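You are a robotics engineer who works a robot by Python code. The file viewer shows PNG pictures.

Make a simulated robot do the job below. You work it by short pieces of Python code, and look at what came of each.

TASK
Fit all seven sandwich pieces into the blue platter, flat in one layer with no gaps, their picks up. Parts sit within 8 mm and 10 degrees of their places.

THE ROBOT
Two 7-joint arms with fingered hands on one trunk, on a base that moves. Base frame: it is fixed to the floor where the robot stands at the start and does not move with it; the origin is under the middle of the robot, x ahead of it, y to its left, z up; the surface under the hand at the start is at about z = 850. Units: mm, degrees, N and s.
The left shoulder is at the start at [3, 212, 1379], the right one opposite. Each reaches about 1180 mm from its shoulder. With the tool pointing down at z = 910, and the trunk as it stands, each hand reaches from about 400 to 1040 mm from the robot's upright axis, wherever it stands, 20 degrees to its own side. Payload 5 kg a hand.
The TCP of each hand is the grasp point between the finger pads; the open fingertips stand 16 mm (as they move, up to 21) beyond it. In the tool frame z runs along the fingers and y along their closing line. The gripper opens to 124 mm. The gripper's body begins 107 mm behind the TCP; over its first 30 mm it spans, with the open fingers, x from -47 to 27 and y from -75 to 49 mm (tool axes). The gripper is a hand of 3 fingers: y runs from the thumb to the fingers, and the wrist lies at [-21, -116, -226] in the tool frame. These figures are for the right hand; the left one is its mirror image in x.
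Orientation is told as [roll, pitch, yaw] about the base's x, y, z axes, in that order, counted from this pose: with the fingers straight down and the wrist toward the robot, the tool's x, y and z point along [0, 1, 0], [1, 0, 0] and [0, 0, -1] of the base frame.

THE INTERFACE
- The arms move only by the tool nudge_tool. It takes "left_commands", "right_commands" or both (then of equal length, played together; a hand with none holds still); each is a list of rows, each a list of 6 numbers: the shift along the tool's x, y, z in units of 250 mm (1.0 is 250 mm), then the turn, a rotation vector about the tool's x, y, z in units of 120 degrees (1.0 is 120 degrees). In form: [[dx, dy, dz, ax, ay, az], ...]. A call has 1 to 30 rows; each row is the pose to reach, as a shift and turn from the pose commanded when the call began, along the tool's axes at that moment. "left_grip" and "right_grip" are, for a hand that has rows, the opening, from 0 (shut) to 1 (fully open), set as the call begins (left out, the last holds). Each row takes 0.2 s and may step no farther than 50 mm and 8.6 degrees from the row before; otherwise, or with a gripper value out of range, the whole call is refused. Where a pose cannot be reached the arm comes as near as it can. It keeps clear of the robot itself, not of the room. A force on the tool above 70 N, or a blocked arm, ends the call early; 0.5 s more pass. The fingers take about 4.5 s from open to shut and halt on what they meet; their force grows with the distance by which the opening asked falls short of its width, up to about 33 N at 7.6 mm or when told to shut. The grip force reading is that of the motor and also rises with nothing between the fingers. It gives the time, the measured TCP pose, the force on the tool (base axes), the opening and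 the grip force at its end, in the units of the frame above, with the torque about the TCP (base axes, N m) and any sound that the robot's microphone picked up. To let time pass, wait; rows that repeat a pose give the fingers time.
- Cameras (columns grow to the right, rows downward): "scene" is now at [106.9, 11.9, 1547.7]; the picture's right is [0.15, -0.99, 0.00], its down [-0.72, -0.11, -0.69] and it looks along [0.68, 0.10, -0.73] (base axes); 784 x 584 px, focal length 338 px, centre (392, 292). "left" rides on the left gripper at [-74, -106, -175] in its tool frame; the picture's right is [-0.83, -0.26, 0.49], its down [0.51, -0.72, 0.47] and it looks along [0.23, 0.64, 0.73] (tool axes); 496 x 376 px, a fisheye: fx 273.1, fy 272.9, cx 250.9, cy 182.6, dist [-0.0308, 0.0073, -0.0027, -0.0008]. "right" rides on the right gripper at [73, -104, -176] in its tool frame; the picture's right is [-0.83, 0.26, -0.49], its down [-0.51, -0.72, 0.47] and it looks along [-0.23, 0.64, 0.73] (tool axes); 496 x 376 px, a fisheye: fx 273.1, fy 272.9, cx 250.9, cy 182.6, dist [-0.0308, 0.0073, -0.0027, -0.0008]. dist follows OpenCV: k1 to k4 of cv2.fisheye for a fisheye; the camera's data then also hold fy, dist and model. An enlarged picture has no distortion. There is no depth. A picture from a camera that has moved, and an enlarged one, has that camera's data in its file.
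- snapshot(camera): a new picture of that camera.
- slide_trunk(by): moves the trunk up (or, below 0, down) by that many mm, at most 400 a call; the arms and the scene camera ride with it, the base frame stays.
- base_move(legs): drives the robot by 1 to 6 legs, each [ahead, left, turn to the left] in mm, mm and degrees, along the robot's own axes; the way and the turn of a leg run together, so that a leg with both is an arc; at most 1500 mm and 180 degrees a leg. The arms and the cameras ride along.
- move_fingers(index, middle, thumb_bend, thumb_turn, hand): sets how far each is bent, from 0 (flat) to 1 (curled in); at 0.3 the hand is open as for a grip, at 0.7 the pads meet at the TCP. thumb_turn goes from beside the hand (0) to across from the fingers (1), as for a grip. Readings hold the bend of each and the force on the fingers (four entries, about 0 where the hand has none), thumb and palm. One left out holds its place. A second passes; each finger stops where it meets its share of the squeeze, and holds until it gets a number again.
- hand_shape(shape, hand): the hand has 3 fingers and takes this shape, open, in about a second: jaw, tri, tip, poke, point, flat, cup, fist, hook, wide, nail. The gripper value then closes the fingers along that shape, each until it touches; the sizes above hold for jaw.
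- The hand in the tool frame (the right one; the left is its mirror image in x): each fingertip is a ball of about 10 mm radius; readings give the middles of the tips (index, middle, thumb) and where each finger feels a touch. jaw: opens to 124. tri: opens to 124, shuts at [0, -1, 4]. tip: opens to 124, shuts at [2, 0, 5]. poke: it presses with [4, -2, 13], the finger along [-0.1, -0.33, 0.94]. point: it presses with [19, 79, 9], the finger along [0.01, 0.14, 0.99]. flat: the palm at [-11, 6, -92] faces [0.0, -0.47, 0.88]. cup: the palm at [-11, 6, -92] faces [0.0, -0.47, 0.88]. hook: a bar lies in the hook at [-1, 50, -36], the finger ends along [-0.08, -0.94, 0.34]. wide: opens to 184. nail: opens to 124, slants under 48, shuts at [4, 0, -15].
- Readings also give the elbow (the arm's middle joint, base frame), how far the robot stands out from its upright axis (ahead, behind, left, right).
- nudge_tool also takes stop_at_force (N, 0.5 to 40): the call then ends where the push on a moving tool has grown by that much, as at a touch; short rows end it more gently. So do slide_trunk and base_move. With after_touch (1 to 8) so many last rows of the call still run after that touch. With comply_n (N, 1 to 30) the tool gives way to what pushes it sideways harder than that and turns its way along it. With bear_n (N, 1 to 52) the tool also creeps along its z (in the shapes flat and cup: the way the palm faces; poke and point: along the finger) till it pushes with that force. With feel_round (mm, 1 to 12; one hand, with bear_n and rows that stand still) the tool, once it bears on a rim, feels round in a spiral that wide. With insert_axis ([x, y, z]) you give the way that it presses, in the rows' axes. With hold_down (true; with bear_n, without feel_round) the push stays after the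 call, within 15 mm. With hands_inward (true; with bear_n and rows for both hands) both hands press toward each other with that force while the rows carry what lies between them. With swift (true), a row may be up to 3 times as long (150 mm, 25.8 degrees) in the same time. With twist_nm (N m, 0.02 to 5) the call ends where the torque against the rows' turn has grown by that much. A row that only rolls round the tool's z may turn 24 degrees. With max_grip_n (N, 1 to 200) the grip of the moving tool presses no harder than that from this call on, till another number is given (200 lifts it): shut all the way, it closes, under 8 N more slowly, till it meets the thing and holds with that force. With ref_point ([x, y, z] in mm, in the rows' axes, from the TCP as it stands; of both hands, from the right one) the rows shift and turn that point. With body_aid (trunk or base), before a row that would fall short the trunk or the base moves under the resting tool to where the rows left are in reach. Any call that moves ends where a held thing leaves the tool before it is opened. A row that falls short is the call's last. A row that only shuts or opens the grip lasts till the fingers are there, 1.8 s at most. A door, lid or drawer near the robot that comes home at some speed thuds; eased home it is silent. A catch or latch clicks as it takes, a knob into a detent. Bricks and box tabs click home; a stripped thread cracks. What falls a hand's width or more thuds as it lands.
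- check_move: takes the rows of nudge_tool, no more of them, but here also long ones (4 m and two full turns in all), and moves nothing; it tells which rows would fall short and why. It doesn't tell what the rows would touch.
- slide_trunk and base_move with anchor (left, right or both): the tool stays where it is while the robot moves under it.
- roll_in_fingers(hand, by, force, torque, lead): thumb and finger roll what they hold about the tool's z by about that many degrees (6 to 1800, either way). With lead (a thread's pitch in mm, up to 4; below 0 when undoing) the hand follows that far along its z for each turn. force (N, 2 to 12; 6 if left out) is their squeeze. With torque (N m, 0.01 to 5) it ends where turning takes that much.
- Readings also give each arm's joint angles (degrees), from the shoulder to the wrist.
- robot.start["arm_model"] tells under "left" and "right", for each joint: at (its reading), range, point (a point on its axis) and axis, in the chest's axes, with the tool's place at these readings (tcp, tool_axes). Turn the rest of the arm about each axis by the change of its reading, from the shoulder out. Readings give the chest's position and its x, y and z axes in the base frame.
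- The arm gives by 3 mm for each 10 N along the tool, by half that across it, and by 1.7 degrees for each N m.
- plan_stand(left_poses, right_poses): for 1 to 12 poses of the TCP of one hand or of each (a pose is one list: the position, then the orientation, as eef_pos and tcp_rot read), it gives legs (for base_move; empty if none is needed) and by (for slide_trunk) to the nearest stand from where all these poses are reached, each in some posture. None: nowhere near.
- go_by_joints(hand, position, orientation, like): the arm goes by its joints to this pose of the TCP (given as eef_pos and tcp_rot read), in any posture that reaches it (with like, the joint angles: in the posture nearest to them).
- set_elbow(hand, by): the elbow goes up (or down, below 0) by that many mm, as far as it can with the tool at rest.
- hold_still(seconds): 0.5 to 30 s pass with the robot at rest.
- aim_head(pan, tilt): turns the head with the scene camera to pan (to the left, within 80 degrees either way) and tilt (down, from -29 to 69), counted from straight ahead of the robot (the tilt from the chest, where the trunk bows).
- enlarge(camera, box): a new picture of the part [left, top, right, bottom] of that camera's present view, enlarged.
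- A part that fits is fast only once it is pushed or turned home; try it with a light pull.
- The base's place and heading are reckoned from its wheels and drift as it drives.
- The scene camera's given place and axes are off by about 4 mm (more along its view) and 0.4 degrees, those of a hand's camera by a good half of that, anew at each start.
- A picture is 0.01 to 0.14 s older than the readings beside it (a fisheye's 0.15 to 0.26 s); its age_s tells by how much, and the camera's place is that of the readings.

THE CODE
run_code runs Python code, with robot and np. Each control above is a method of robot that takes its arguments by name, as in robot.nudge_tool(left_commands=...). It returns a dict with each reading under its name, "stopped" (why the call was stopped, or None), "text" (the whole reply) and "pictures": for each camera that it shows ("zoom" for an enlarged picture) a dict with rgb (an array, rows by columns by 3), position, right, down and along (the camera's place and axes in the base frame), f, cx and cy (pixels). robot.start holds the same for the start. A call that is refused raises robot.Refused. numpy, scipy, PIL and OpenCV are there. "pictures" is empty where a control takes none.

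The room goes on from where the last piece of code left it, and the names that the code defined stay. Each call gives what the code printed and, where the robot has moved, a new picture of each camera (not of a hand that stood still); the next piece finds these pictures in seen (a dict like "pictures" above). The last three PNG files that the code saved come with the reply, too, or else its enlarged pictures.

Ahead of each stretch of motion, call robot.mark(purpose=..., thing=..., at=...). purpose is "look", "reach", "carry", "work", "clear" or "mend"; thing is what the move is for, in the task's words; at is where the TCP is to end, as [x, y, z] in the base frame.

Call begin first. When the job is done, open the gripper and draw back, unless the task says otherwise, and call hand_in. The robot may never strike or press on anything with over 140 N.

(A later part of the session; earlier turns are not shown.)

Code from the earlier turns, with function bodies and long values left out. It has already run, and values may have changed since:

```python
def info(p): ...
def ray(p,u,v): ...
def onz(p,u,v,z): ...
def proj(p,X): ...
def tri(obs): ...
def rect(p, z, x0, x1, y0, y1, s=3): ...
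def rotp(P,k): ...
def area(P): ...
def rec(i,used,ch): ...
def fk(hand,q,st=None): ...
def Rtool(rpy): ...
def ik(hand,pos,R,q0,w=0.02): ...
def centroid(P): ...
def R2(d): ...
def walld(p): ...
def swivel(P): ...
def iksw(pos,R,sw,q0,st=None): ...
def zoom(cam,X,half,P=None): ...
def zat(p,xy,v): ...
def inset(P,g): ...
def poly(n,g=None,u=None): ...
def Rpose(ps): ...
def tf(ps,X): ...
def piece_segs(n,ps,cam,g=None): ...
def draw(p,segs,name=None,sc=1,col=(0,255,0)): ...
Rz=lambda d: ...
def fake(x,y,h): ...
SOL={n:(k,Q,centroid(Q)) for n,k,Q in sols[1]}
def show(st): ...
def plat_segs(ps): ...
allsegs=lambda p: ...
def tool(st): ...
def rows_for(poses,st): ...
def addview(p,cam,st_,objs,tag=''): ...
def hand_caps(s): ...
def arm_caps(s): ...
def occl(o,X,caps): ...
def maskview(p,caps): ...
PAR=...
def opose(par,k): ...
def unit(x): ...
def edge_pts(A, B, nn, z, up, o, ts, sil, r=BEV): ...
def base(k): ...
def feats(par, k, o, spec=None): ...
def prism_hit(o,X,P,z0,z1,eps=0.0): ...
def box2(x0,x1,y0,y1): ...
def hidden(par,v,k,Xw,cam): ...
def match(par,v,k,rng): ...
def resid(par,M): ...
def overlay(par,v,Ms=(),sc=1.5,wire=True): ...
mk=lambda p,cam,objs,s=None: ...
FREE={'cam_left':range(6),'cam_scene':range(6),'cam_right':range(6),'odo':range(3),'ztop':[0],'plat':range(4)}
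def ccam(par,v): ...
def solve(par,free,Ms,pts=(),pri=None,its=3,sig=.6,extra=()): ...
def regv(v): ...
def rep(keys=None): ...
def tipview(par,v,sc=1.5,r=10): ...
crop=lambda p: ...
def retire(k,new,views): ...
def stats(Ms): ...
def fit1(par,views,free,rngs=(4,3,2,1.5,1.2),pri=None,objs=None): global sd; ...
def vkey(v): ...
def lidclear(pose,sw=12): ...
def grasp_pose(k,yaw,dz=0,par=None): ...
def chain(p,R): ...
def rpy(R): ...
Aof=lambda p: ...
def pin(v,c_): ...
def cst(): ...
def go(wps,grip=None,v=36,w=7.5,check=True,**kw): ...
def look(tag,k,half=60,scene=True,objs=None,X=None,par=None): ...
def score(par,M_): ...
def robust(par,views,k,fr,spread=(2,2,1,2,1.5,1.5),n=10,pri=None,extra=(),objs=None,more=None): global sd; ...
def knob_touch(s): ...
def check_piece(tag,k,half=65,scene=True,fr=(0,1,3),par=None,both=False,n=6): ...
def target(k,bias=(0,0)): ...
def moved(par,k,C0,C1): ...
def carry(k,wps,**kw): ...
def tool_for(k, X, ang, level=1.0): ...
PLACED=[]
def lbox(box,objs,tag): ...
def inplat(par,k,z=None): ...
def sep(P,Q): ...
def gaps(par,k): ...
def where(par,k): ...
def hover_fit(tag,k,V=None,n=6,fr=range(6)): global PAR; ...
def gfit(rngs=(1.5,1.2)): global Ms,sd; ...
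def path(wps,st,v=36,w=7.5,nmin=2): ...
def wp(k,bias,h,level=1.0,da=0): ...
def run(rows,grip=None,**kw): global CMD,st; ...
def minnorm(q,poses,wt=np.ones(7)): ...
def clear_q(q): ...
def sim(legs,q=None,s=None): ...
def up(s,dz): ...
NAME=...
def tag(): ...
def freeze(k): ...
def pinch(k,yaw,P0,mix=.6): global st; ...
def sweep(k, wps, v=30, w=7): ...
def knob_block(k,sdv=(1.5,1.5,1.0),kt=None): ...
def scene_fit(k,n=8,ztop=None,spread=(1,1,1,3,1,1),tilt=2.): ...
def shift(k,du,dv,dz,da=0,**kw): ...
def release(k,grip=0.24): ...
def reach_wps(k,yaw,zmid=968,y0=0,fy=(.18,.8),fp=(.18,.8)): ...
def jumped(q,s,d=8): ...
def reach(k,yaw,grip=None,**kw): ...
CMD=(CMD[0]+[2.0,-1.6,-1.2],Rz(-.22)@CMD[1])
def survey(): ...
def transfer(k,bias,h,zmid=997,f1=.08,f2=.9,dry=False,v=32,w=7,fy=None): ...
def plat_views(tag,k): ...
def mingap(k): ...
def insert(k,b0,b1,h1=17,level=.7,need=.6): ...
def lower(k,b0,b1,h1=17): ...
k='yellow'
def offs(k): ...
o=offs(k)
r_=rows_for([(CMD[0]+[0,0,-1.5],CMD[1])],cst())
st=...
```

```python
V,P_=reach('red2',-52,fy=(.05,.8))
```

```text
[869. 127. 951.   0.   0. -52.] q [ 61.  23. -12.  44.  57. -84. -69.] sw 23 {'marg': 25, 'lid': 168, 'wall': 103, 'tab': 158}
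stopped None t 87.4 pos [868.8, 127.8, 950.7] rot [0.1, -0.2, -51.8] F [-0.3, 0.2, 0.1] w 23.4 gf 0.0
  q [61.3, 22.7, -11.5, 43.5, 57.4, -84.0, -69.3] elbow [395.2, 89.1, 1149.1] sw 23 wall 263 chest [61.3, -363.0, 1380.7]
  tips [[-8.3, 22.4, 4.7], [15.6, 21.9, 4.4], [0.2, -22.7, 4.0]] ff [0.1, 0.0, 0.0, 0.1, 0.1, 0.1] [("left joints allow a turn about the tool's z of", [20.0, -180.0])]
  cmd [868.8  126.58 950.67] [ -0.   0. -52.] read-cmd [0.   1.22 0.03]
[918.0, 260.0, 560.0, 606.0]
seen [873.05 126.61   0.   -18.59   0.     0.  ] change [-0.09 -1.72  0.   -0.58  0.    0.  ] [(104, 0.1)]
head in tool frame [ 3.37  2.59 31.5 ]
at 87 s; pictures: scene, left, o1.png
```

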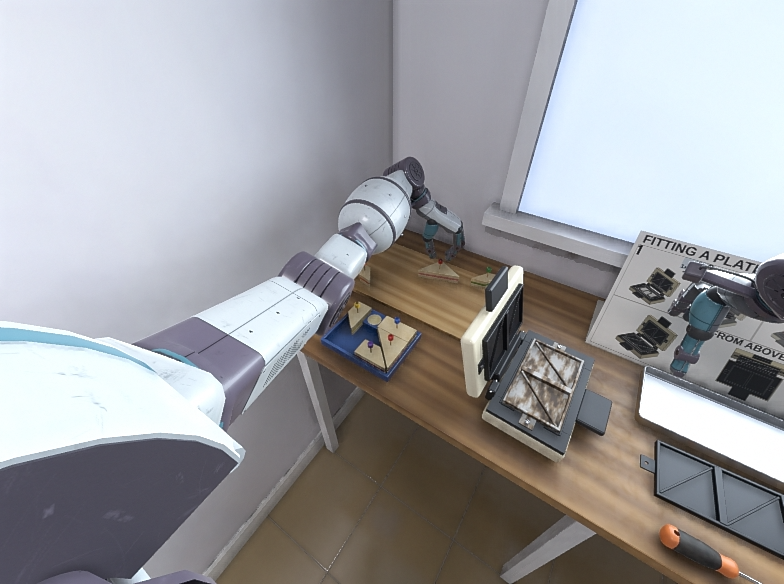

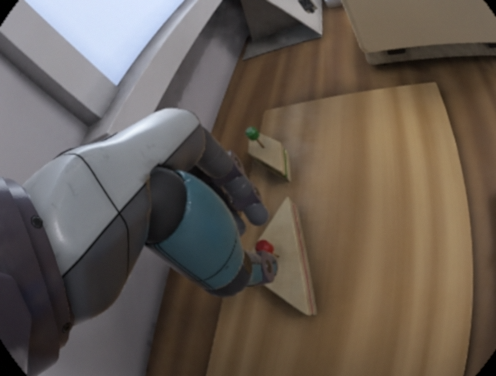

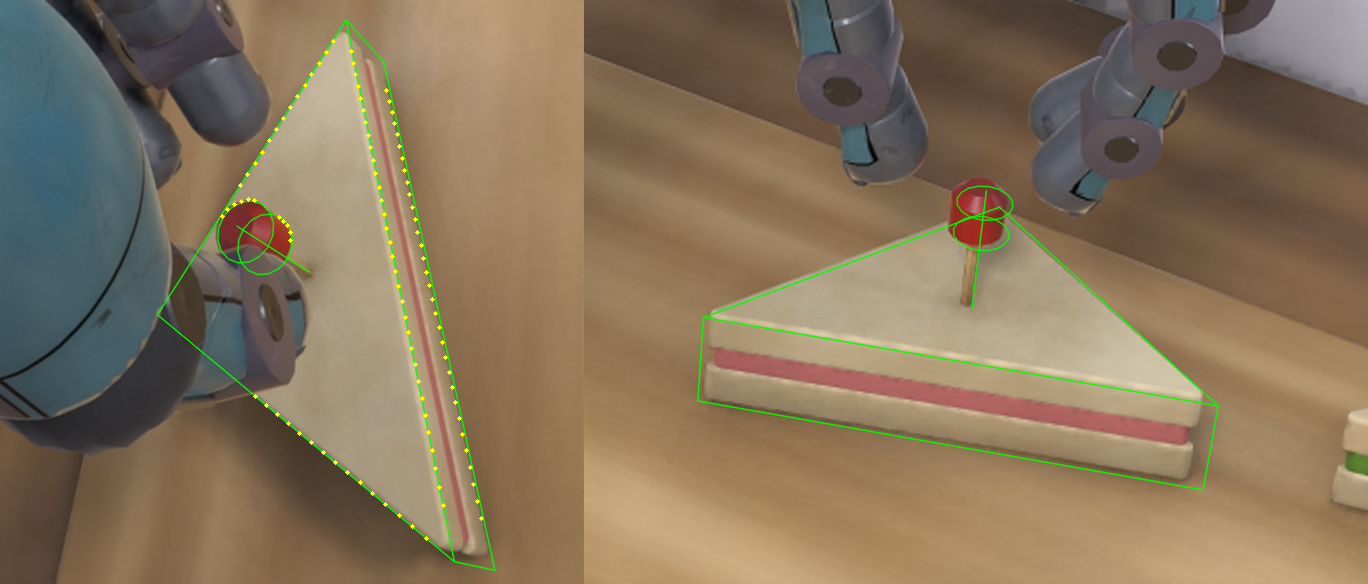

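```python
def pinch(k,yaw,P0,mix=.6):
    global st
    if k in FREE: freeze(k)
    if np.linalg.norm(P0[k][:2]-PAR[k][:2])>4: mix=1
    PAR[k]=PAR[k]*(1-mix)+P0[k]*mix
    go([grasp_pose(k,yaw,-.5)],v=14)
    V,P_=check_piece(tag(),k,half=72,scene=False,n=6,fr=range(4))
    g=grasp_pose(k,yaw,0,P_);d=np.linalg.norm(np.array(g[:3])-CMD[0])
    M_=[match(P_,V[0],k,1.1)]
    if d>4 or score(P_,M_)<25: raise Exception('not centred: %.1f, score %.0f'%(d,score(P_,M_)))
    PAR[k]=P_[k]
    r_=rows_for([(np.array(g[:3]),Rtool(g[3:]))],cst())*5 if d>1.3 else [[0.]*6]
    run(r_,0,max_grip_n=6)
    for i in range(4):
        if st['left_finger forces'][4]>3: break
        st=robot.hold_still(seconds=0.5);show(st)
    V,P_=check_piece(tag(),k,half=72,scene=False,n=8,fr=range(4));PAR[k]=P_[k]
SV=survey()
pinch('red2',-52,P_)
wps=transfer('red2',(0,0),21,dry=True,f1=.25,f2=.92,fy=(.25,.96));sim([wps],jumped(st['left_joint angles'],cst()));
```

```text
[ 0.08  0.04  0.05 -0.01 -0.01 -0.02]
[('sp55', 'plat', 142, 0.1), ('sp55', 'blue', 87, 0.1), ('sp55', 'purple', 100, 0.1), ('sp55', 'red1', 96, 0.09), ('sp55', 'yellow', 121, 0.1)]
blue off (u,v) [0.64 0.17] underside over rim -12.5 angle 0.20 tilt [0. 0.] gaps {'R': 0.9, 'F': 1.3, 'cup': 1.2, 'red1': 0.3}
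purple off (u,v) [ 0.24 -1.18] underside over rim -12.5 angle 0.33 tilt [0. 0.] gaps {'R': 2.2, 'N': 0.3, 'red1': 3.5}
red1 off (u,v) [1.6  1.01] underside over rim -12.5 angle 0.04 tilt [0. 0.] gaps {'R': 0.0, 'N': 3.6, 'cup': 3.2, 'blue': 0.3, 'purple': 3.5}
yellow off (u,v) [-1.15  1.44] underside over rim -12.5 angle 0.41 tilt [0. 0.] gaps {'L': 0.3, 'F': 0.1, 'cup': 1.7}
stopped None t 88.6 pos [868.6, 126.7, 922.6] rot [0.1, -0.1, -51.9] F [0.1, 0.7, -0.3] w 23.4 gf 0.0
  q [60.5, 22.2, -11.4, 41.5, 57.3, -82.0, -71.2] elbow [397.8, 79.5, 1140.5] sw 23 wall 273 chest [61.2, -362.9, 1380.8]
  tips [[-8.3, 22.4, 4.7], [15.6, 21.9, 4.4], [0.2, -22.7, 4.0]] ff [0.0, 0.0, 0.1, 0.1, 0.1, 0.0] [("left joints allow a turn about the tool's z of", [10.0, -180.0])]
  cmd [868.74 125.55 923.17] [  0.   0. -52.] read-cmd [-0.14  1.15 -0.57]
seen [875.23 127.26  -2.16 -18.33   0.     0.  ] change [ 2.14 -0.04 -2.16  0.03  0.    0.  ] [(149, 0.09)]
head in tool frame [6.17 2.65 6.16]
stopped None t 90.1 pos [869.6, 126.9, 921.3] rot [0.2, -0.1, -51.9] F [-0.1, -0.2, 0.4] w 3.2 gf 4.4
  q [61.0, 21.9, -11.5, 40.4, 57.2, -81.6, -71.6] elbow [397.3, 78.5, 1147.2] sw 23 wall 274 chest [61.2, -362.9, 1380.7]
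  tips [[-8.5, 7.3, 4.8], [15.8, 10.5, 5.8], [-0.7, -14.4, 2.6]] ff [2.5, 3.5, 0.1, 0.0, 4.0, 0.0] [('left_mean force', [0.01, -0.1, -0.07]), ('left_touch', [[-1.7, 4.7, 3.7], [10.2, 5.8, 3.8], [1.4, -4.3, 2.7]]), ('right_mean force', [-0.02, -0.12, -0.08]), ("left joints allow a turn about the tool's z of", [10.0, -180.0])]
  cmd [870.88 125.51 921.51] [  0.   0. -52.] read-cmd [-1.28  1.39 -0.21]
seen [874.64 126.5   -0.25 -12.94   0.     0.  ] change [-0.59 -0.75  1.91  5.38  0.    0.  ] [(82, 0.04)]
head in tool frame [3.57 1.53 2.59]
[508. 166. 949.   0.   0.  59.] q [   7.   22.   11.  125.   -4. -102.   43.] sw 23 {'marg': 10, 'lid': 153, 'wall': 109, 'tab': 162}
22 {'green': 19.3, 'yellow': 6.0, 'purple': 6.0}
[508. 166. 949.   0.   0.  59.] q [   6.   33.    4.  125.    4. -102.   55.] sw 37 {'marg': 10, 'lid': 153, 'wall': 66, 'tab': 184}
at 90 s; pictures: scene, left, o2.png, o1.png
```

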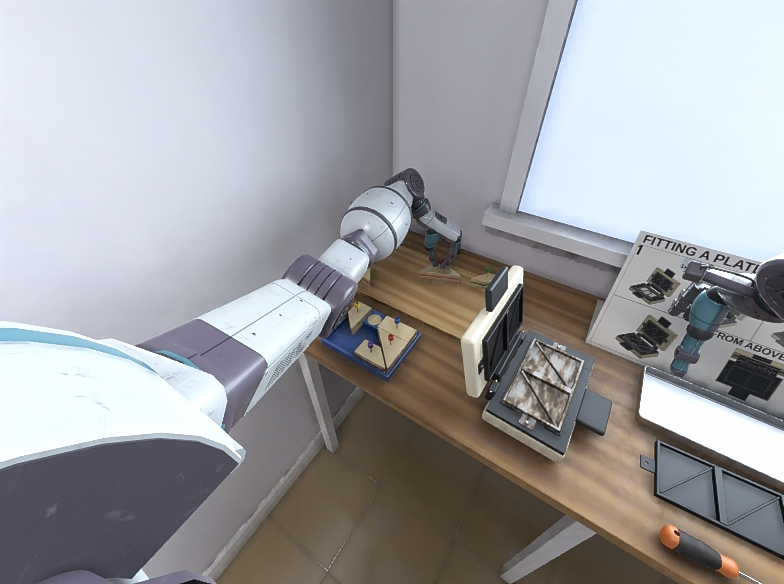

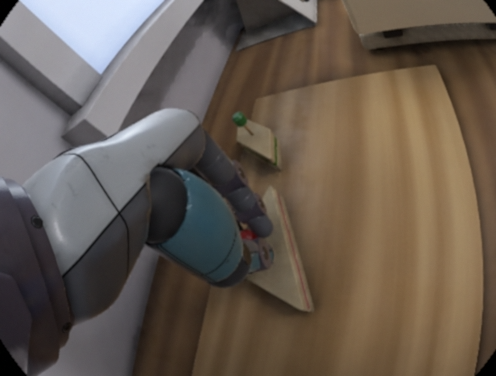

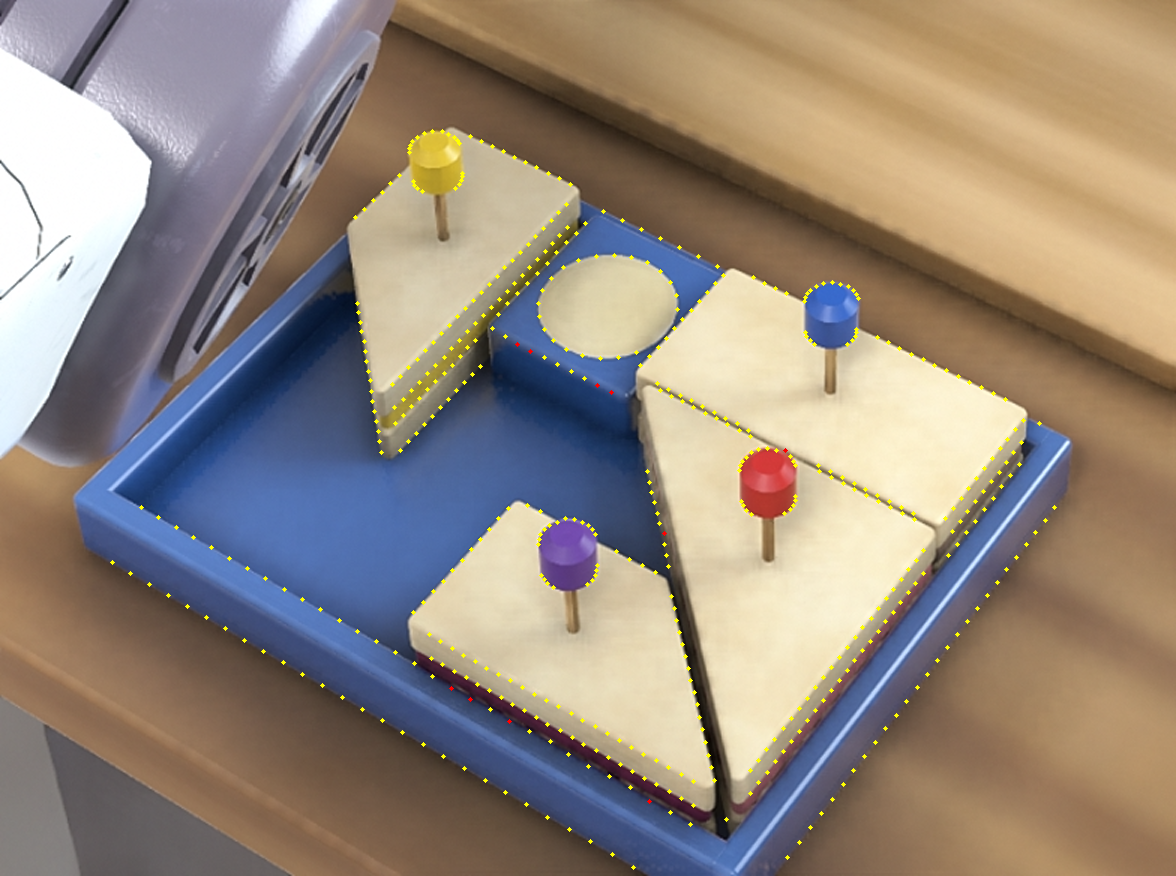

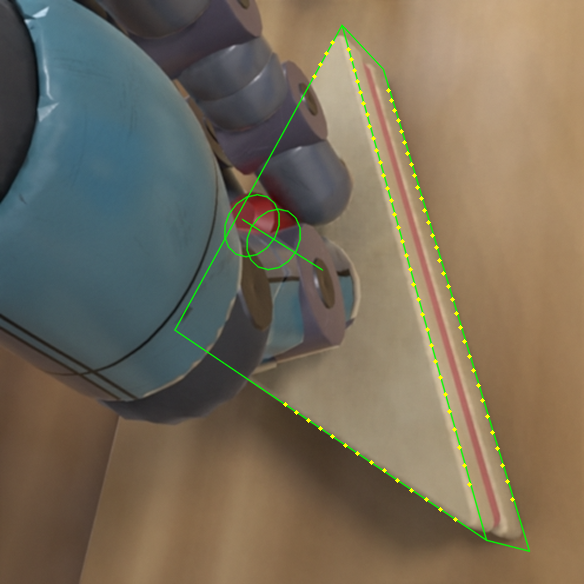

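```python
k='red2'
wps=transfer(k,(0,0),22,zmid=997,f1=.25,f2=.92,fy=(.25,.96))
V,P_=check_piece(tag(),k,half=75,fr=range(6),both=True,n=10);PAR[k]=P_[k]
hover_fit(tag(),k,n=3);
```

```text
[508. 166. 950.   0.   0.  59.] q [   7.   22.   11.  125.   -4. -102.   43.] sw 23 {'marg': 10, 'lid': 153, 'wall': 109, 'tab': 162}
22 {'green': 19.3, 'yellow': 7.0, 'purple': 7.0}
stopped None t 94.9 pos [506.7, 164.6, 948.3] rot [-0.3, 0.2, 59.6] F [-0.4, 0.0, -1.3] w 3.7 gf 5.7
  q [7.7, 18.8, 12.3, 125.0, -5.4, -101.5, 39.6] elbow [64.9, 15.0, 928.1] sw 20 wall 290 chest [60.9, -362.8, 1381.0]
  tips [[-9.6, 8.5, 4.9], [16.4, 9.6, 5.9], [-0.8, -12.3, 2.9]] ff [2.1, 3.9, 0.0, 0.0, 5.3, 0.0] [('left_touch', [[-2.1, 3.7, 3.7], [10.6, 5.1, 3.0], [1.8, -5.1, 3.1]]), ("left joints allow a turn about the tool's z of", [260.0, -200.0])]
  cmd [507.6  165.93 950.39] [ 0.    0.   59.43] read-cmd [-0.9  -1.33 -2.09]
[769.0, 260.0, 518.0, 606.0]
seen [504.8  169.44  29.43  99.76  -1.34   0.43] change [-0.51  0.38  0.8   1.27 -1.34  0.43] [(140, 0.12), (37, 0.4)]
head in tool frame [4.36 2.3  1.8 ]
sd [0.14 0.19 0.32 0.16 0.39 0.37] views [-1.37  2.07 -0.86 -0.1   0.08 -0.07] [ 0.04 -0.01 -0.07 -0.01 -0.01 -0.02]
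[('lp59', 'plat', 47, 0.2), ('lp59', 'red2', 78, 0.1), ('lp59', 'plat', 2, 0.2), ('lp59', 'red2', 30, 0.1), ('lp59', 'plat', 54, 0.1), ('lp59', 'red2', 48, 0.1), ('lp59', 'plat', 52, 0.1), ('lp59', 'red2', 33, 0.1), ('sp59', 'plat', 126, 0.1), ('sp59', 'red2', 66, 0.1), ('sp59', 'plat', 43, 0.2), ('sp59', 'red2', 66, 0.1)]
red2 off (u,v) [ 0.78 -3.55] underside over rim 23.1 angle 1.10 tilt [0.53 0.8 ] gaps {'L': 1.3, 'N': -2.5, 'purple': 1.5, 'yellow': 4.0}
head in tool frame [ 4.89 -1.37  1.47]
at 95 s; pictures: scene, left, o1.png
```

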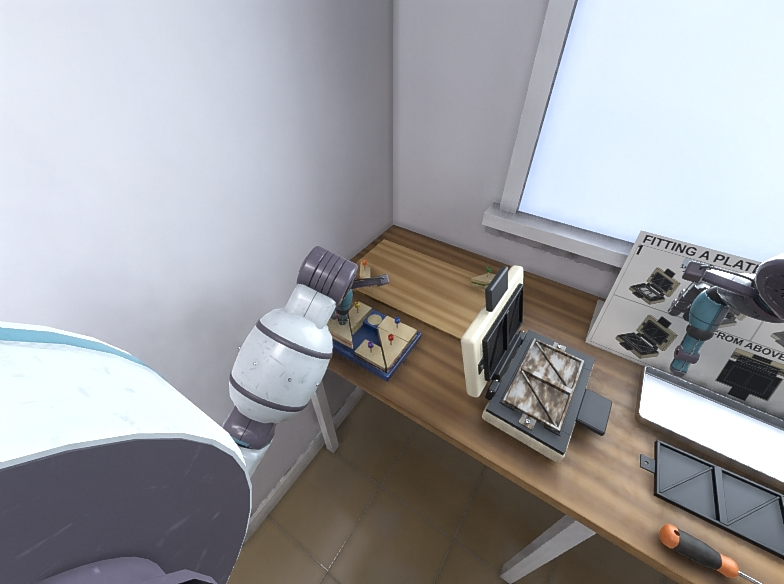

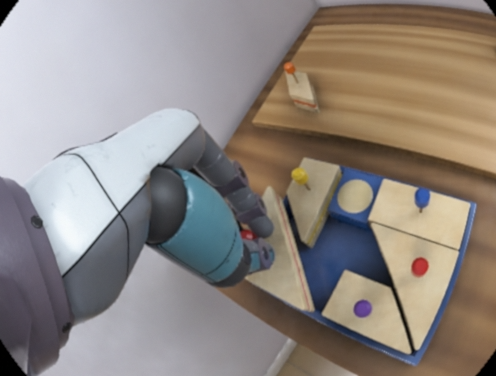

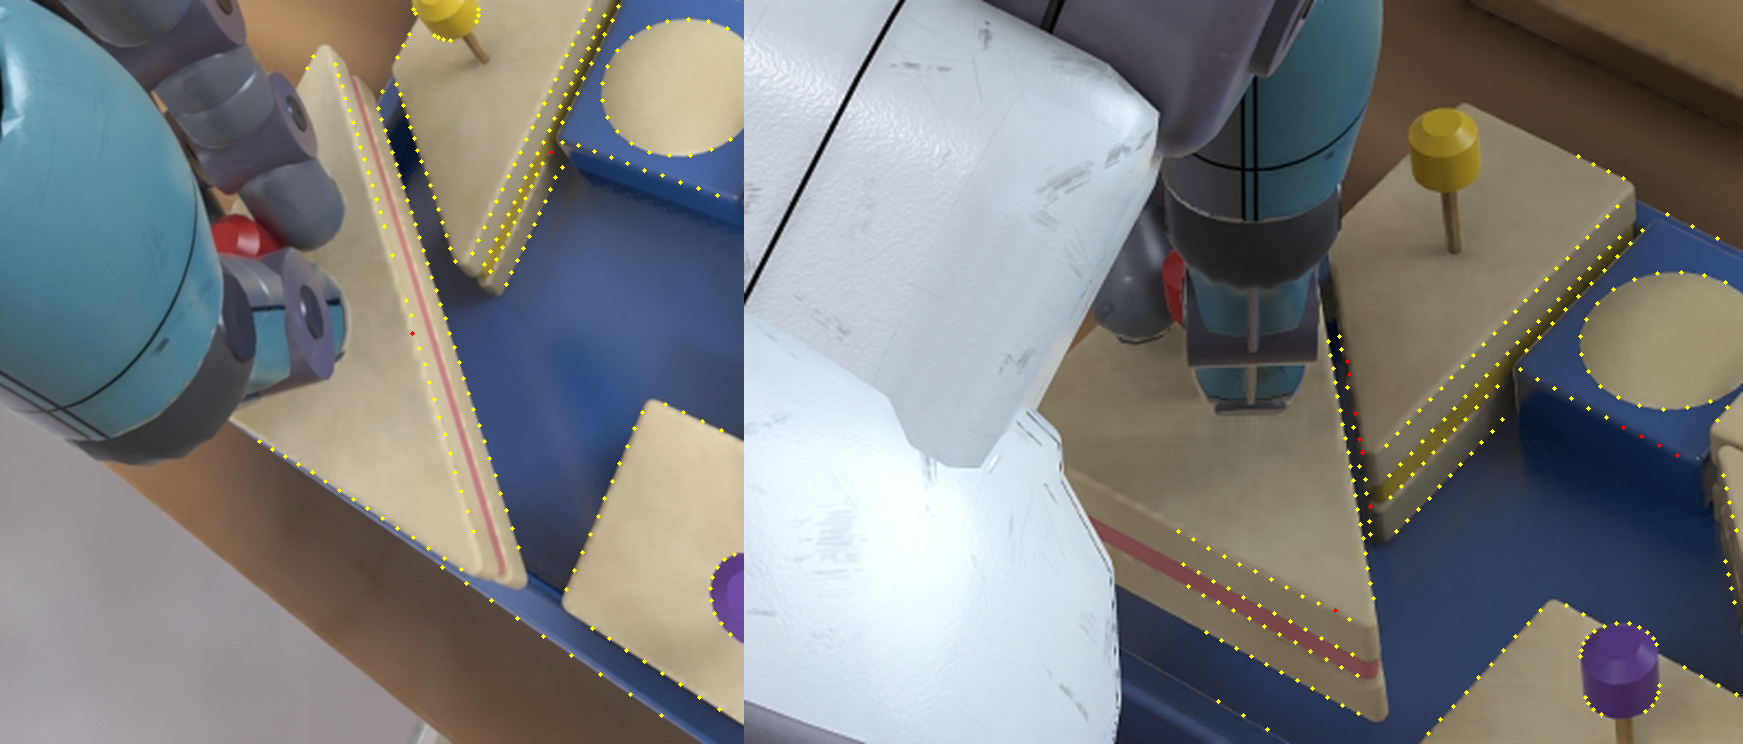

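```python
carry(k,[wp(k,(-0.2,-1.5),17,0),wp(k,(-0.2,-0.6),4,0)],v=7,w=4)
hover_fit(tag(),k,n=4);
```

```text
stopped None t 96.4 pos [509.5, 168.1, 930.3] rot [-0.2, 0.2, 58.3] F [0.8, 0.0, -0.3] w 3.7 gf 6.1
  q [6.6, 18.6, 12.2, 123.4, -5.0, -98.4, 39.2] elbow [57.3, 10.8, 928.7] sw 20 wall 293 chest [60.9, -362.9, 1381.0]
  tips [[-9.6, 8.5, 4.9], [16.4, 9.6, 5.9], [-0.8, -12.3, 2.9]] ff [2.0, 4.0, 0.1, 0.1, 5.3, 0.1] [('left_touch', [[-2.0, 4.1, 4.7], [10.2, 4.6, 2.3], [1.4, -4.9, 2.7]]), ("left joints allow a turn about the tool's z of", [260.0, -200.0])]
  cmd [510.35 167.24 931.26] [ 0.    0.02 58.33] read-cmd [-0.85  0.86 -0.96]
sd [0.13 0.18 0.29 0.17 0.38 0.41] views [-1.19  1.47  0.21 -0.05  0.18  0.05] [ 0.08 -0.02 -0.05 -0.   -0.01 -0.02]
[('lp60', 'plat', 50, 0.1), ('lp60', 'red2', 66, 0.1), ('lp60', 'plat', 11, 0.2), ('lp60', 'red2', 33, 0.01), ('lp60', 'plat', 49, 0.1), ('lp60', 'red2', 44, 0.1), ('lp60', 'plat', 51, 0.2), ('lp60', 'red2', 20, 0.13), ('sp60', 'plat', 127, 0.1), ('sp60', 'red2', 74, 0.09), ('sp60', 'plat', 48, 0.1), ('sp60', 'red2', 74, 0.09)]
red2 off (u,v) [-0.95  0.67] underside over rim 3.0 angle -0.17 tilt [-0.23  0.61] gaps {'L': 0.6, 'N': 2.1, 'purple': 3.6, 'yellow': 1.5}
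head in tool frame [4.95 0.57 2.47]
at 96 s; pictures: scene, left, o1.png
```

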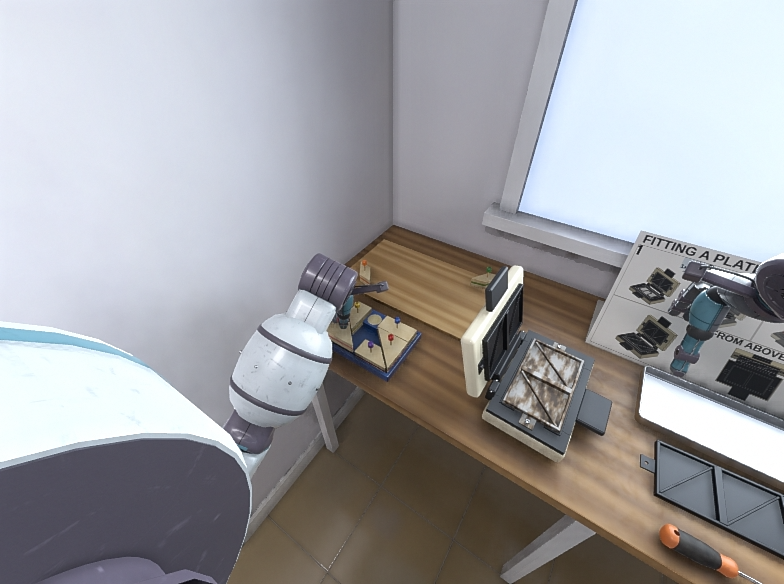

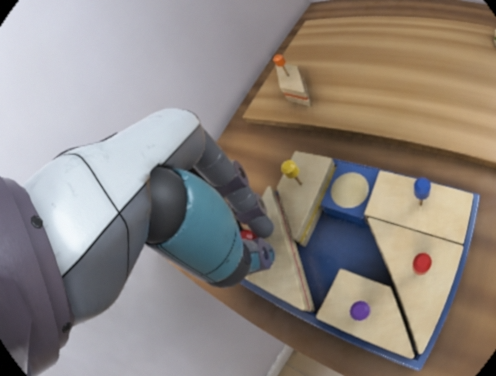

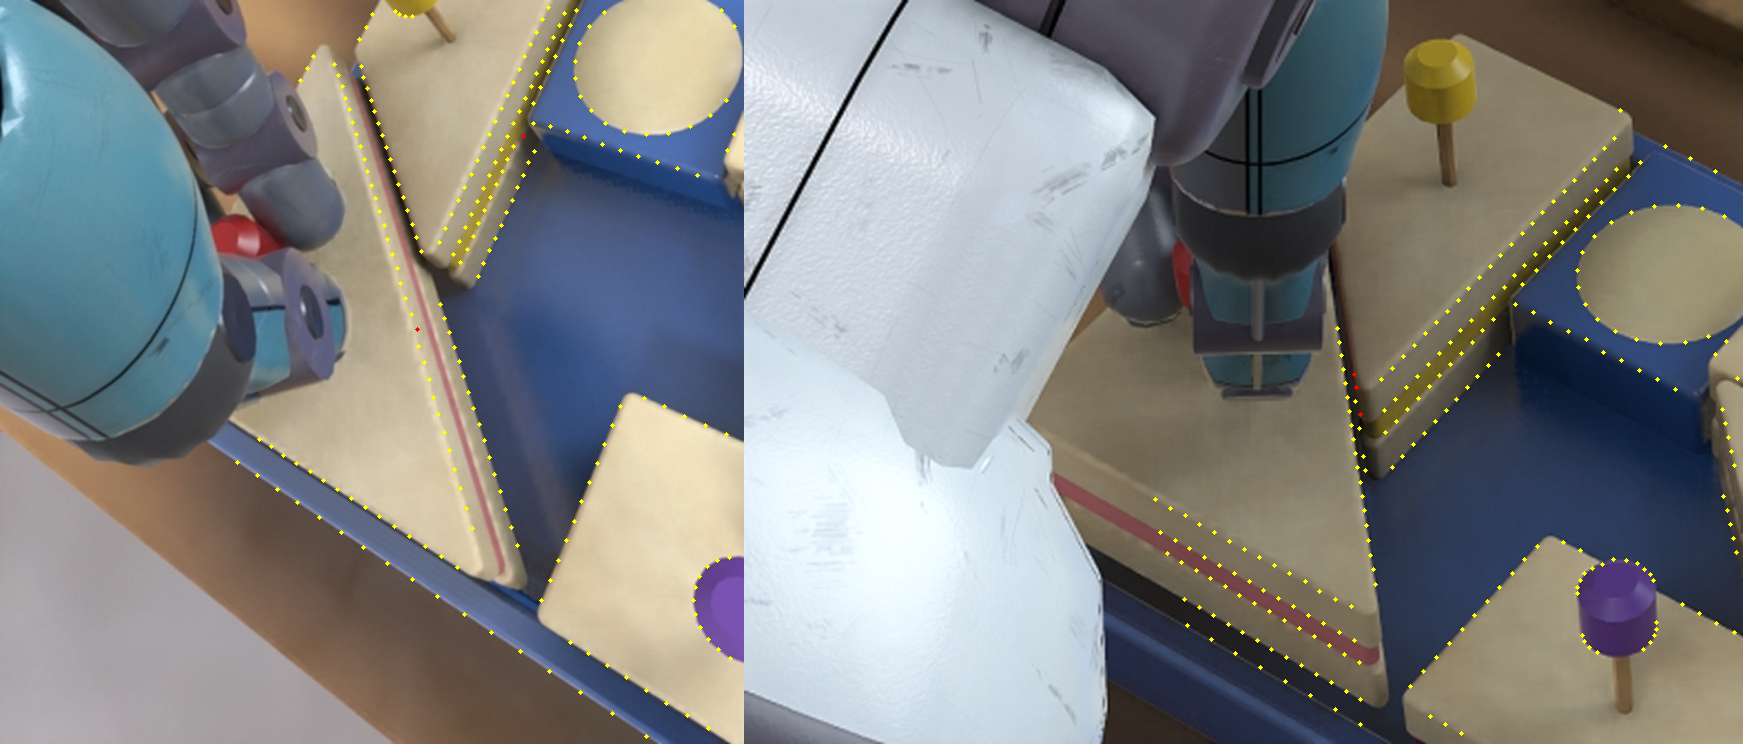

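```python
carry(k,[wp(k,(-0.3,0.3),1,0),wp(k,(-0.3,0.2),-3,0),wp(k,(-1.0,-1.0),-10,0),wp(k,(-1.0,-1.0),-13.0,0)],v=4.5,stop_at_force=3)
hover_fit(tag(),k,n=3);
```

```text
stopped None t 98.2 pos [509.7, 166.8, 914.3] rot [-0.3, 0.2, 58.7] F [0.8, 0.3, -0.7] w 3.9 gf 6.0
  q [5.6, 18.5, 11.9, 122.5, -5.4, -96.6, 40.5] elbow [48.3, 7.2, 927.4] sw 21 wall 295 chest [61.6, -362.8, 1380.5]
  tips [[-9.6, 8.5, 4.9], [15.1, 9.9, 4.4], [0.2, -13.9, 3.8]] ff [2.2, 5.3, 0.0, 0.0, 5.9, 0.1] [('left_touch', [[-1.3, 3.7, 3.4], [10.6, 5.4, 3.0], [1.5, -4.7, 2.7]]), ("left joints allow a turn about the tool's z of", [260.0, -200.0])]
  cmd [508.7  167.06 915.26] [ 0.    0.02 58.5 ] read-cmd [ 1.   -0.26 -0.96]
sd [0.13 0.18 0.31 0.18 0.45 0.44] views [-0.76  0.4   0.25 -0.15  0.05 -0.27] [ 0.06 -0.01  0.04 -0.   -0.   -0.01]
[('lp61', 'plat', 45, 0.1), ('lp61', 'red2', 66, 0.08), ('lp61', 'plat', 10, 0.15), ('lp61', 'red2', 32, 0.02), ('lp61', 'plat', 41, 0.1), ('lp61', 'red2', 46, 0.07), ('lp61', 'plat', 51, 0.11), ('lp61', 'red2', 20, 0.2), ('sp61', 'plat', 124, 0.1), ('sp61', 'red2', 50, 0.07), ('sp61', 'plat', 53, 0.2), ('sp61', 'red2', 50, 0.08)]
red2 off (u,v) [-0.99  0.05] underside over rim -12.8 angle -1.50 tilt [0.22 0.07] gaps {'L': -0.1, 'N': 0.1, 'purple': 4.4, 'yellow': 0.4}
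head in tool frame [4.36 0.58 2.23]
at 98 s; pictures: scene, left, o1.png
```

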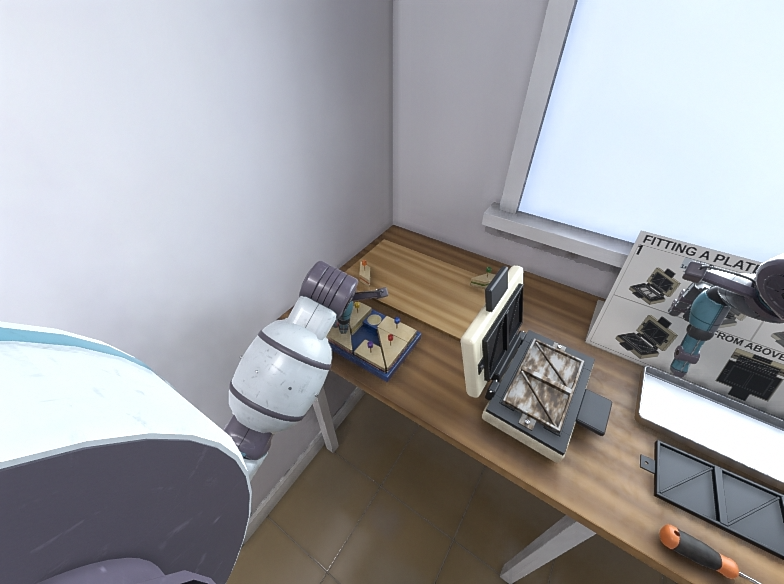

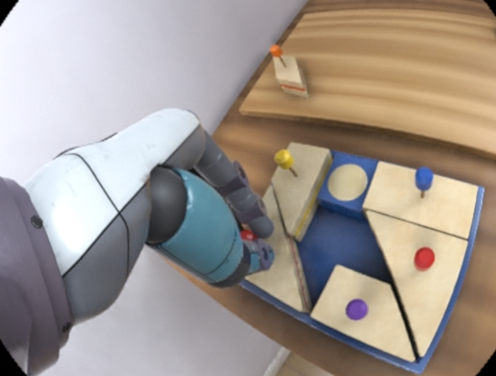

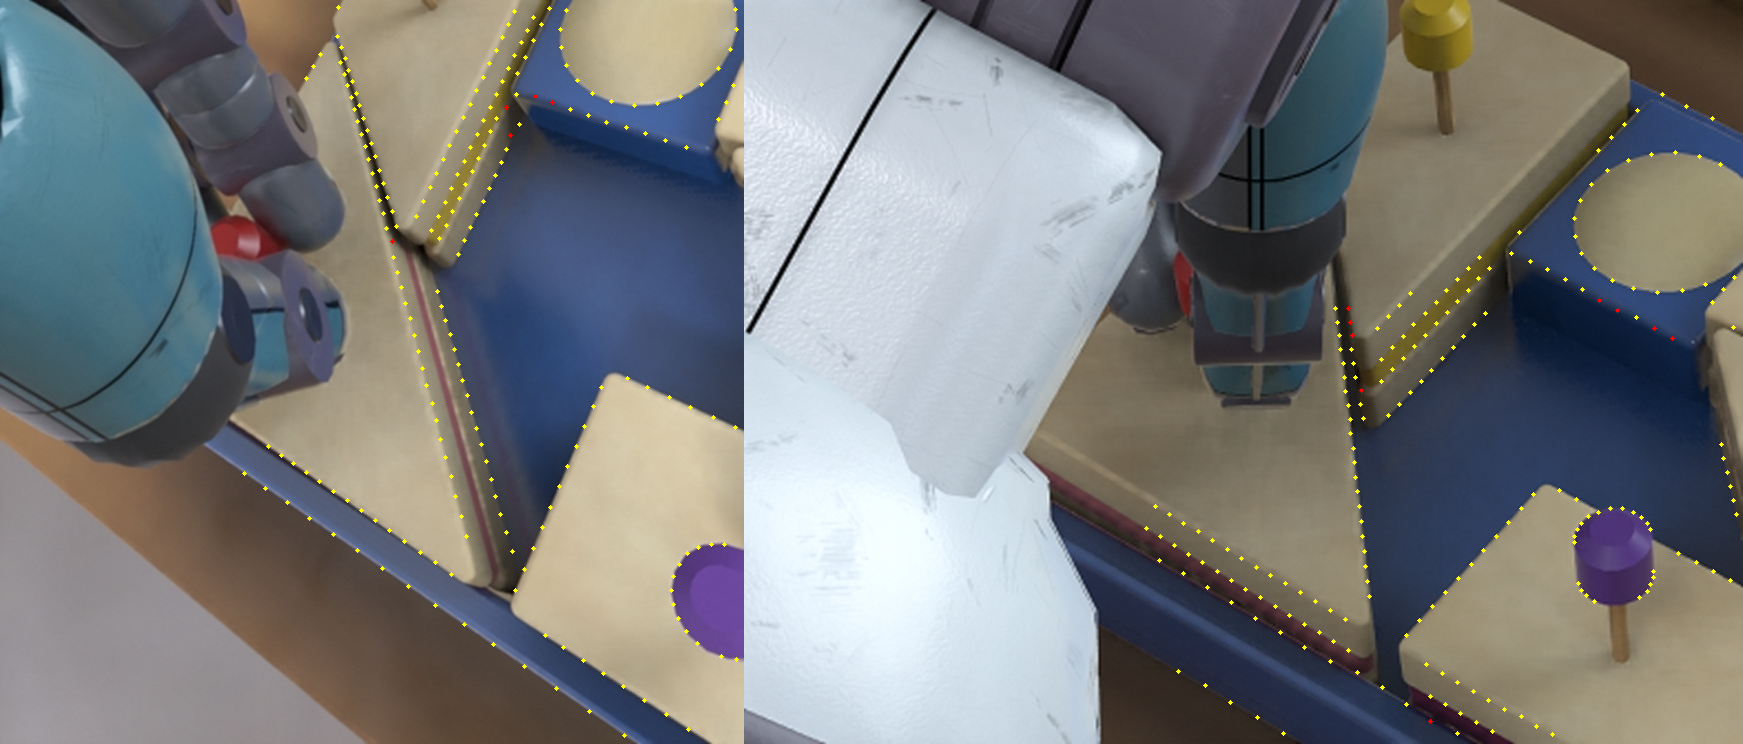

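```python
release(k,0.2);hover_fit(tag(),k,n=2)
from scipy.optimize import minimize
def nominal(k,x):
    kk,Q,cn=SOL[k];u,g=PAR['pd'][:2]
    return poly(k,g,u)@R2(90*kk+x[2]).T+(cn-[2,1.5])*u+x[:2]
def slack(k,x,others=()):
    P=nominal(k,np.array(x,float));a_,b_=PAR['td'][:2];u=PAR['pd'][0]
    g=dict(N=P[:,1].min()+b_,cup=sep(P,box2(-u,0,u/2,b_)))
    for j in PLACED:
        if j!=k: g[j]=sep(P,inplat(PAR,j,0)[:,:2])
    for j,y in others: g[j]=sep(P,nominal(j,np.array(y,float)))
    return {j:round(float(v_),2) for j,v_ in g.items() if v_<6}
def best(k,others=()):
    c_=max(((min(slack(k,(du,dv,da),others).values()),du,dv,da) for du in np.arange(-1.5,2.6,.25) for dv in np.arange(-2,1.6,.25) for da in (-.5,0,.5)))
    print(k,np.array(c_),slack(k,c_[1:],others));return c_[1:]
best('green');best('orange');best('green',[('orange',(2,0,0))]);best('orange',[('green',(-0.5,-2,0))]);print(slack('orange',(2,0,0)),slack('green',(-.5,-2,0)))
```

```text
stopped None t 99.6 pos [509.6, 166.7, 914.4] rot [-0.3, 0.2, 58.7] F [0.4, 1.1, -0.3] w 26.1 gf 0.1
  q [5.6, 18.5, 11.9, 122.5, -5.4, -96.6, 40.5] elbow [48.3, 7.2, 927.4] sw 21 wall 295 chest [61.6, -362.8, 1380.5]
  tips [[-9.2, 22.2, 4.6], [15.2, 22.2, 5.8], [0.7, -23.8, 3.0]] ff [0.1, 0.0, 0.0, 0.0, 0.0, 0.0] [('left_mean force', [0.14, -0.06, 0.06]), ('right_mean force', [-0.21, 0.09, -0.13]), ("left joints allow a turn about the tool's z of", [260.0, -200.0])]
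  cmd [508.7  167.06 915.26] [ 0.    0.02 58.5 ] read-cmd [ 0.9  -0.36 -0.86]
sd [0.15 0.29 0.39 0.22 0.43 0.31] views [-0.77  0.39  0.22 -0.17  0.03 -0.24] [ 0.01  0.01  0.05 -0.01 -0.   -0.01]
[('lp62', 'plat', 43, 0.1), ('lp62', 'red2', 70, 0.1), ('lp62', 'plat', 9, 0.1), ('lp62', 'red2', 30, 0.0), ('lp62', 'plat', 41, 0.1), ('lp62', 'red2', 46, 0.1), ('lp62', 'plat', 51, 0.2), ('lp62', 'red2', 24, 0.2), ('sp62', 'plat', 124, 0.1), ('sp62', 'red2', 53, 0.1), ('sp62', 'plat', 55, 0.2), ('sp62', 'red2', 53, 0.1)]
red2 off (u,v) [-1.09 -0.08] underside over rim -12.6 angle -1.42 tilt [0.33 0.17] gaps {'L': -0.2, 'N': 0.0, 'purple': 4.5, 'yellow': 0.7}
head in tool frame [4.38 0.53 2.11]
green [ 1.63 -0.25 -0.25  0.  ] {'N': 2.31, 'cup': 1.82, 'purple': 1.65, 'yellow': 1.79, 'red2': 1.63}
orange [ 1.67  2.25 -1.    0.5 ] {'cup': 1.67, 'blue': 2.31, 'purple': 1.68, 'red1': 1.84, 'yellow': 5.32}
green [ 1.63 -0.25 -0.25  0.  ] {'N': 2.31, 'cup': 1.82, 'purple': 1.65, 'yellow': 1.79, 'red2': 1.63, 'orange': 3.07}
orange [ 1.67  2.25 -1.    0.5 ] {'cup': 1.67, 'blue': 2.31, 'purple': 1.68, 'red1': 1.84, 'yellow': 5.32, 'green': 3.53}
{'cup': 0.65, 'blue': 1.31, 'purple': 2.42, 'red1': 1.69, 'yellow': 5.28} {'N': 0.56, 'cup': 3.57, 'purple': 1.9, 'yellow': 1.54, 'red2': 0.24}
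at 100 s; pictures: scene, left, o1.png
```

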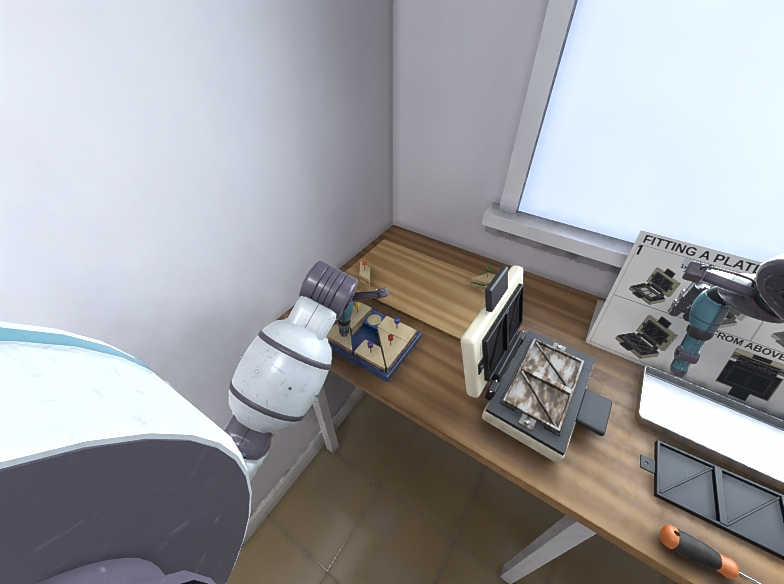

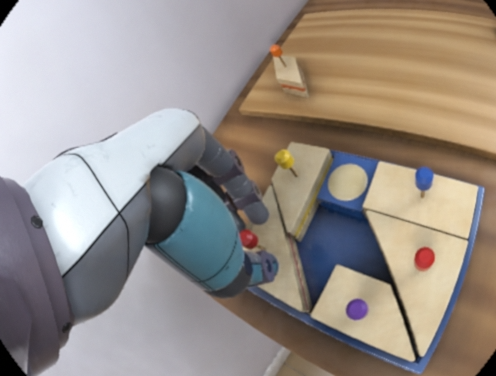

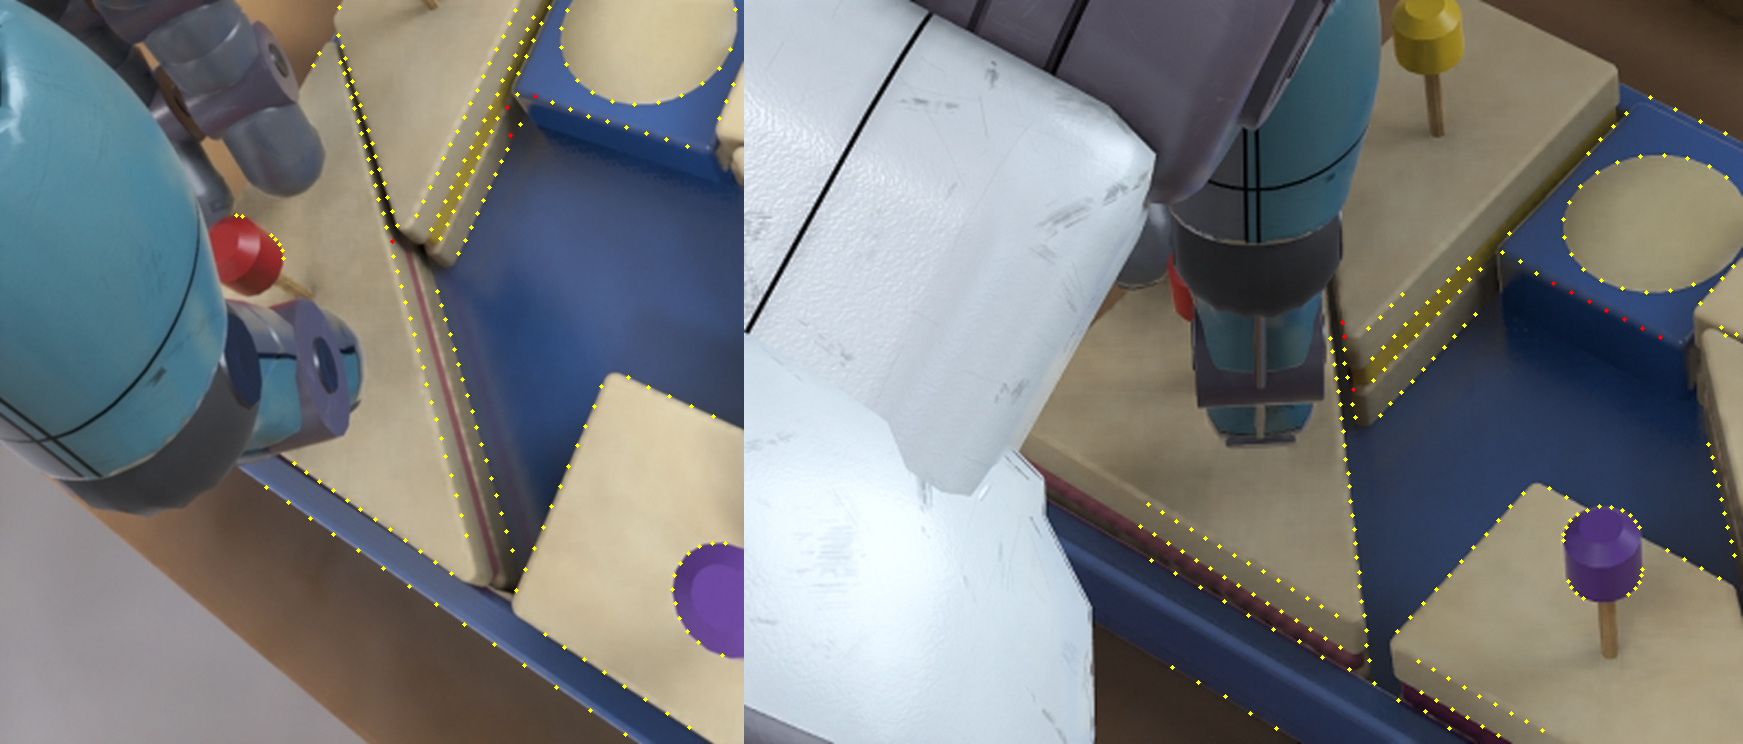

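```python
w=reach_wps('green',-32,fy=(.3,.92));q,s=sim([w])
cs=[clear_q(x) for x in minnorm(st['left_joint angles'],path(w,cst()))]
r=robot.check_move(left_commands=rows_for(path(w+[grasp_pose('green',-32,-3)],cst()),cst()))['text'];print(r[:100])
if min(c_['lid'] for c_ in cs)>25 and min(c_['wall'] for c_ in cs)>70 and r.startswith('every'):
    V,P_=reach('green',-32,fy=(.3,.92))
```

```text
[932.  -4. 951.   0.   0. -32.] q [ 58.  15. -17.  54.  45. -72. -38.] sw 23 {'marg': 15, 'lid': 84, 'wall': 145, 'tab': 139}
every row is in reach
left fingertips at the last pose, as now bent (base frame): [[946.0, -22.0, 91
[932.  -4. 951.   0.   0. -32.] q [ 58.  15. -17.  54.  45. -72. -38.] sw 23 {'marg': 15, 'lid': 84, 'wall': 145, 'tab': 139}
stopped None t 104.0 pos [932.1, -2.1, 953.1] rot [0.1, -0.2, -31.8] F [-1.0, -0.9, 0.1] w 26.2 gf 0.0
  q [58.1, 15.4, -16.5, 54.1, 45.1, -72.5, -37.9] elbow [406.7, 22.7, 1117.0] sw 23 wall 330 chest [61.6, -362.8, 1380.5]
  tips [[-9.2, 22.2, 4.6], [15.2, 22.2, 5.8], [0.7, -23.8, 3.0]] ff [0.0, 0.0, 0.0, 0.1, 0.1, 0.1] [("left joints allow a turn about the tool's z of", [30.0, -140.0])]
  cmd [932.28  -3.94 950.67] [  0.   0. -32.] read-cmd [-0.18  1.84  2.43]
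[971.0, 260.0, 425.0, 606.0]
seen [936.69  -1.85   0.    19.74   0.     0.  ] change [ 0.92 -1.04  0.   -0.3   0.    0.  ] [(97, 0.2)]
head in tool frame [ 4.1   2.63 31.5 ]
at 104 s; pictures: scene, left, o1.png
```

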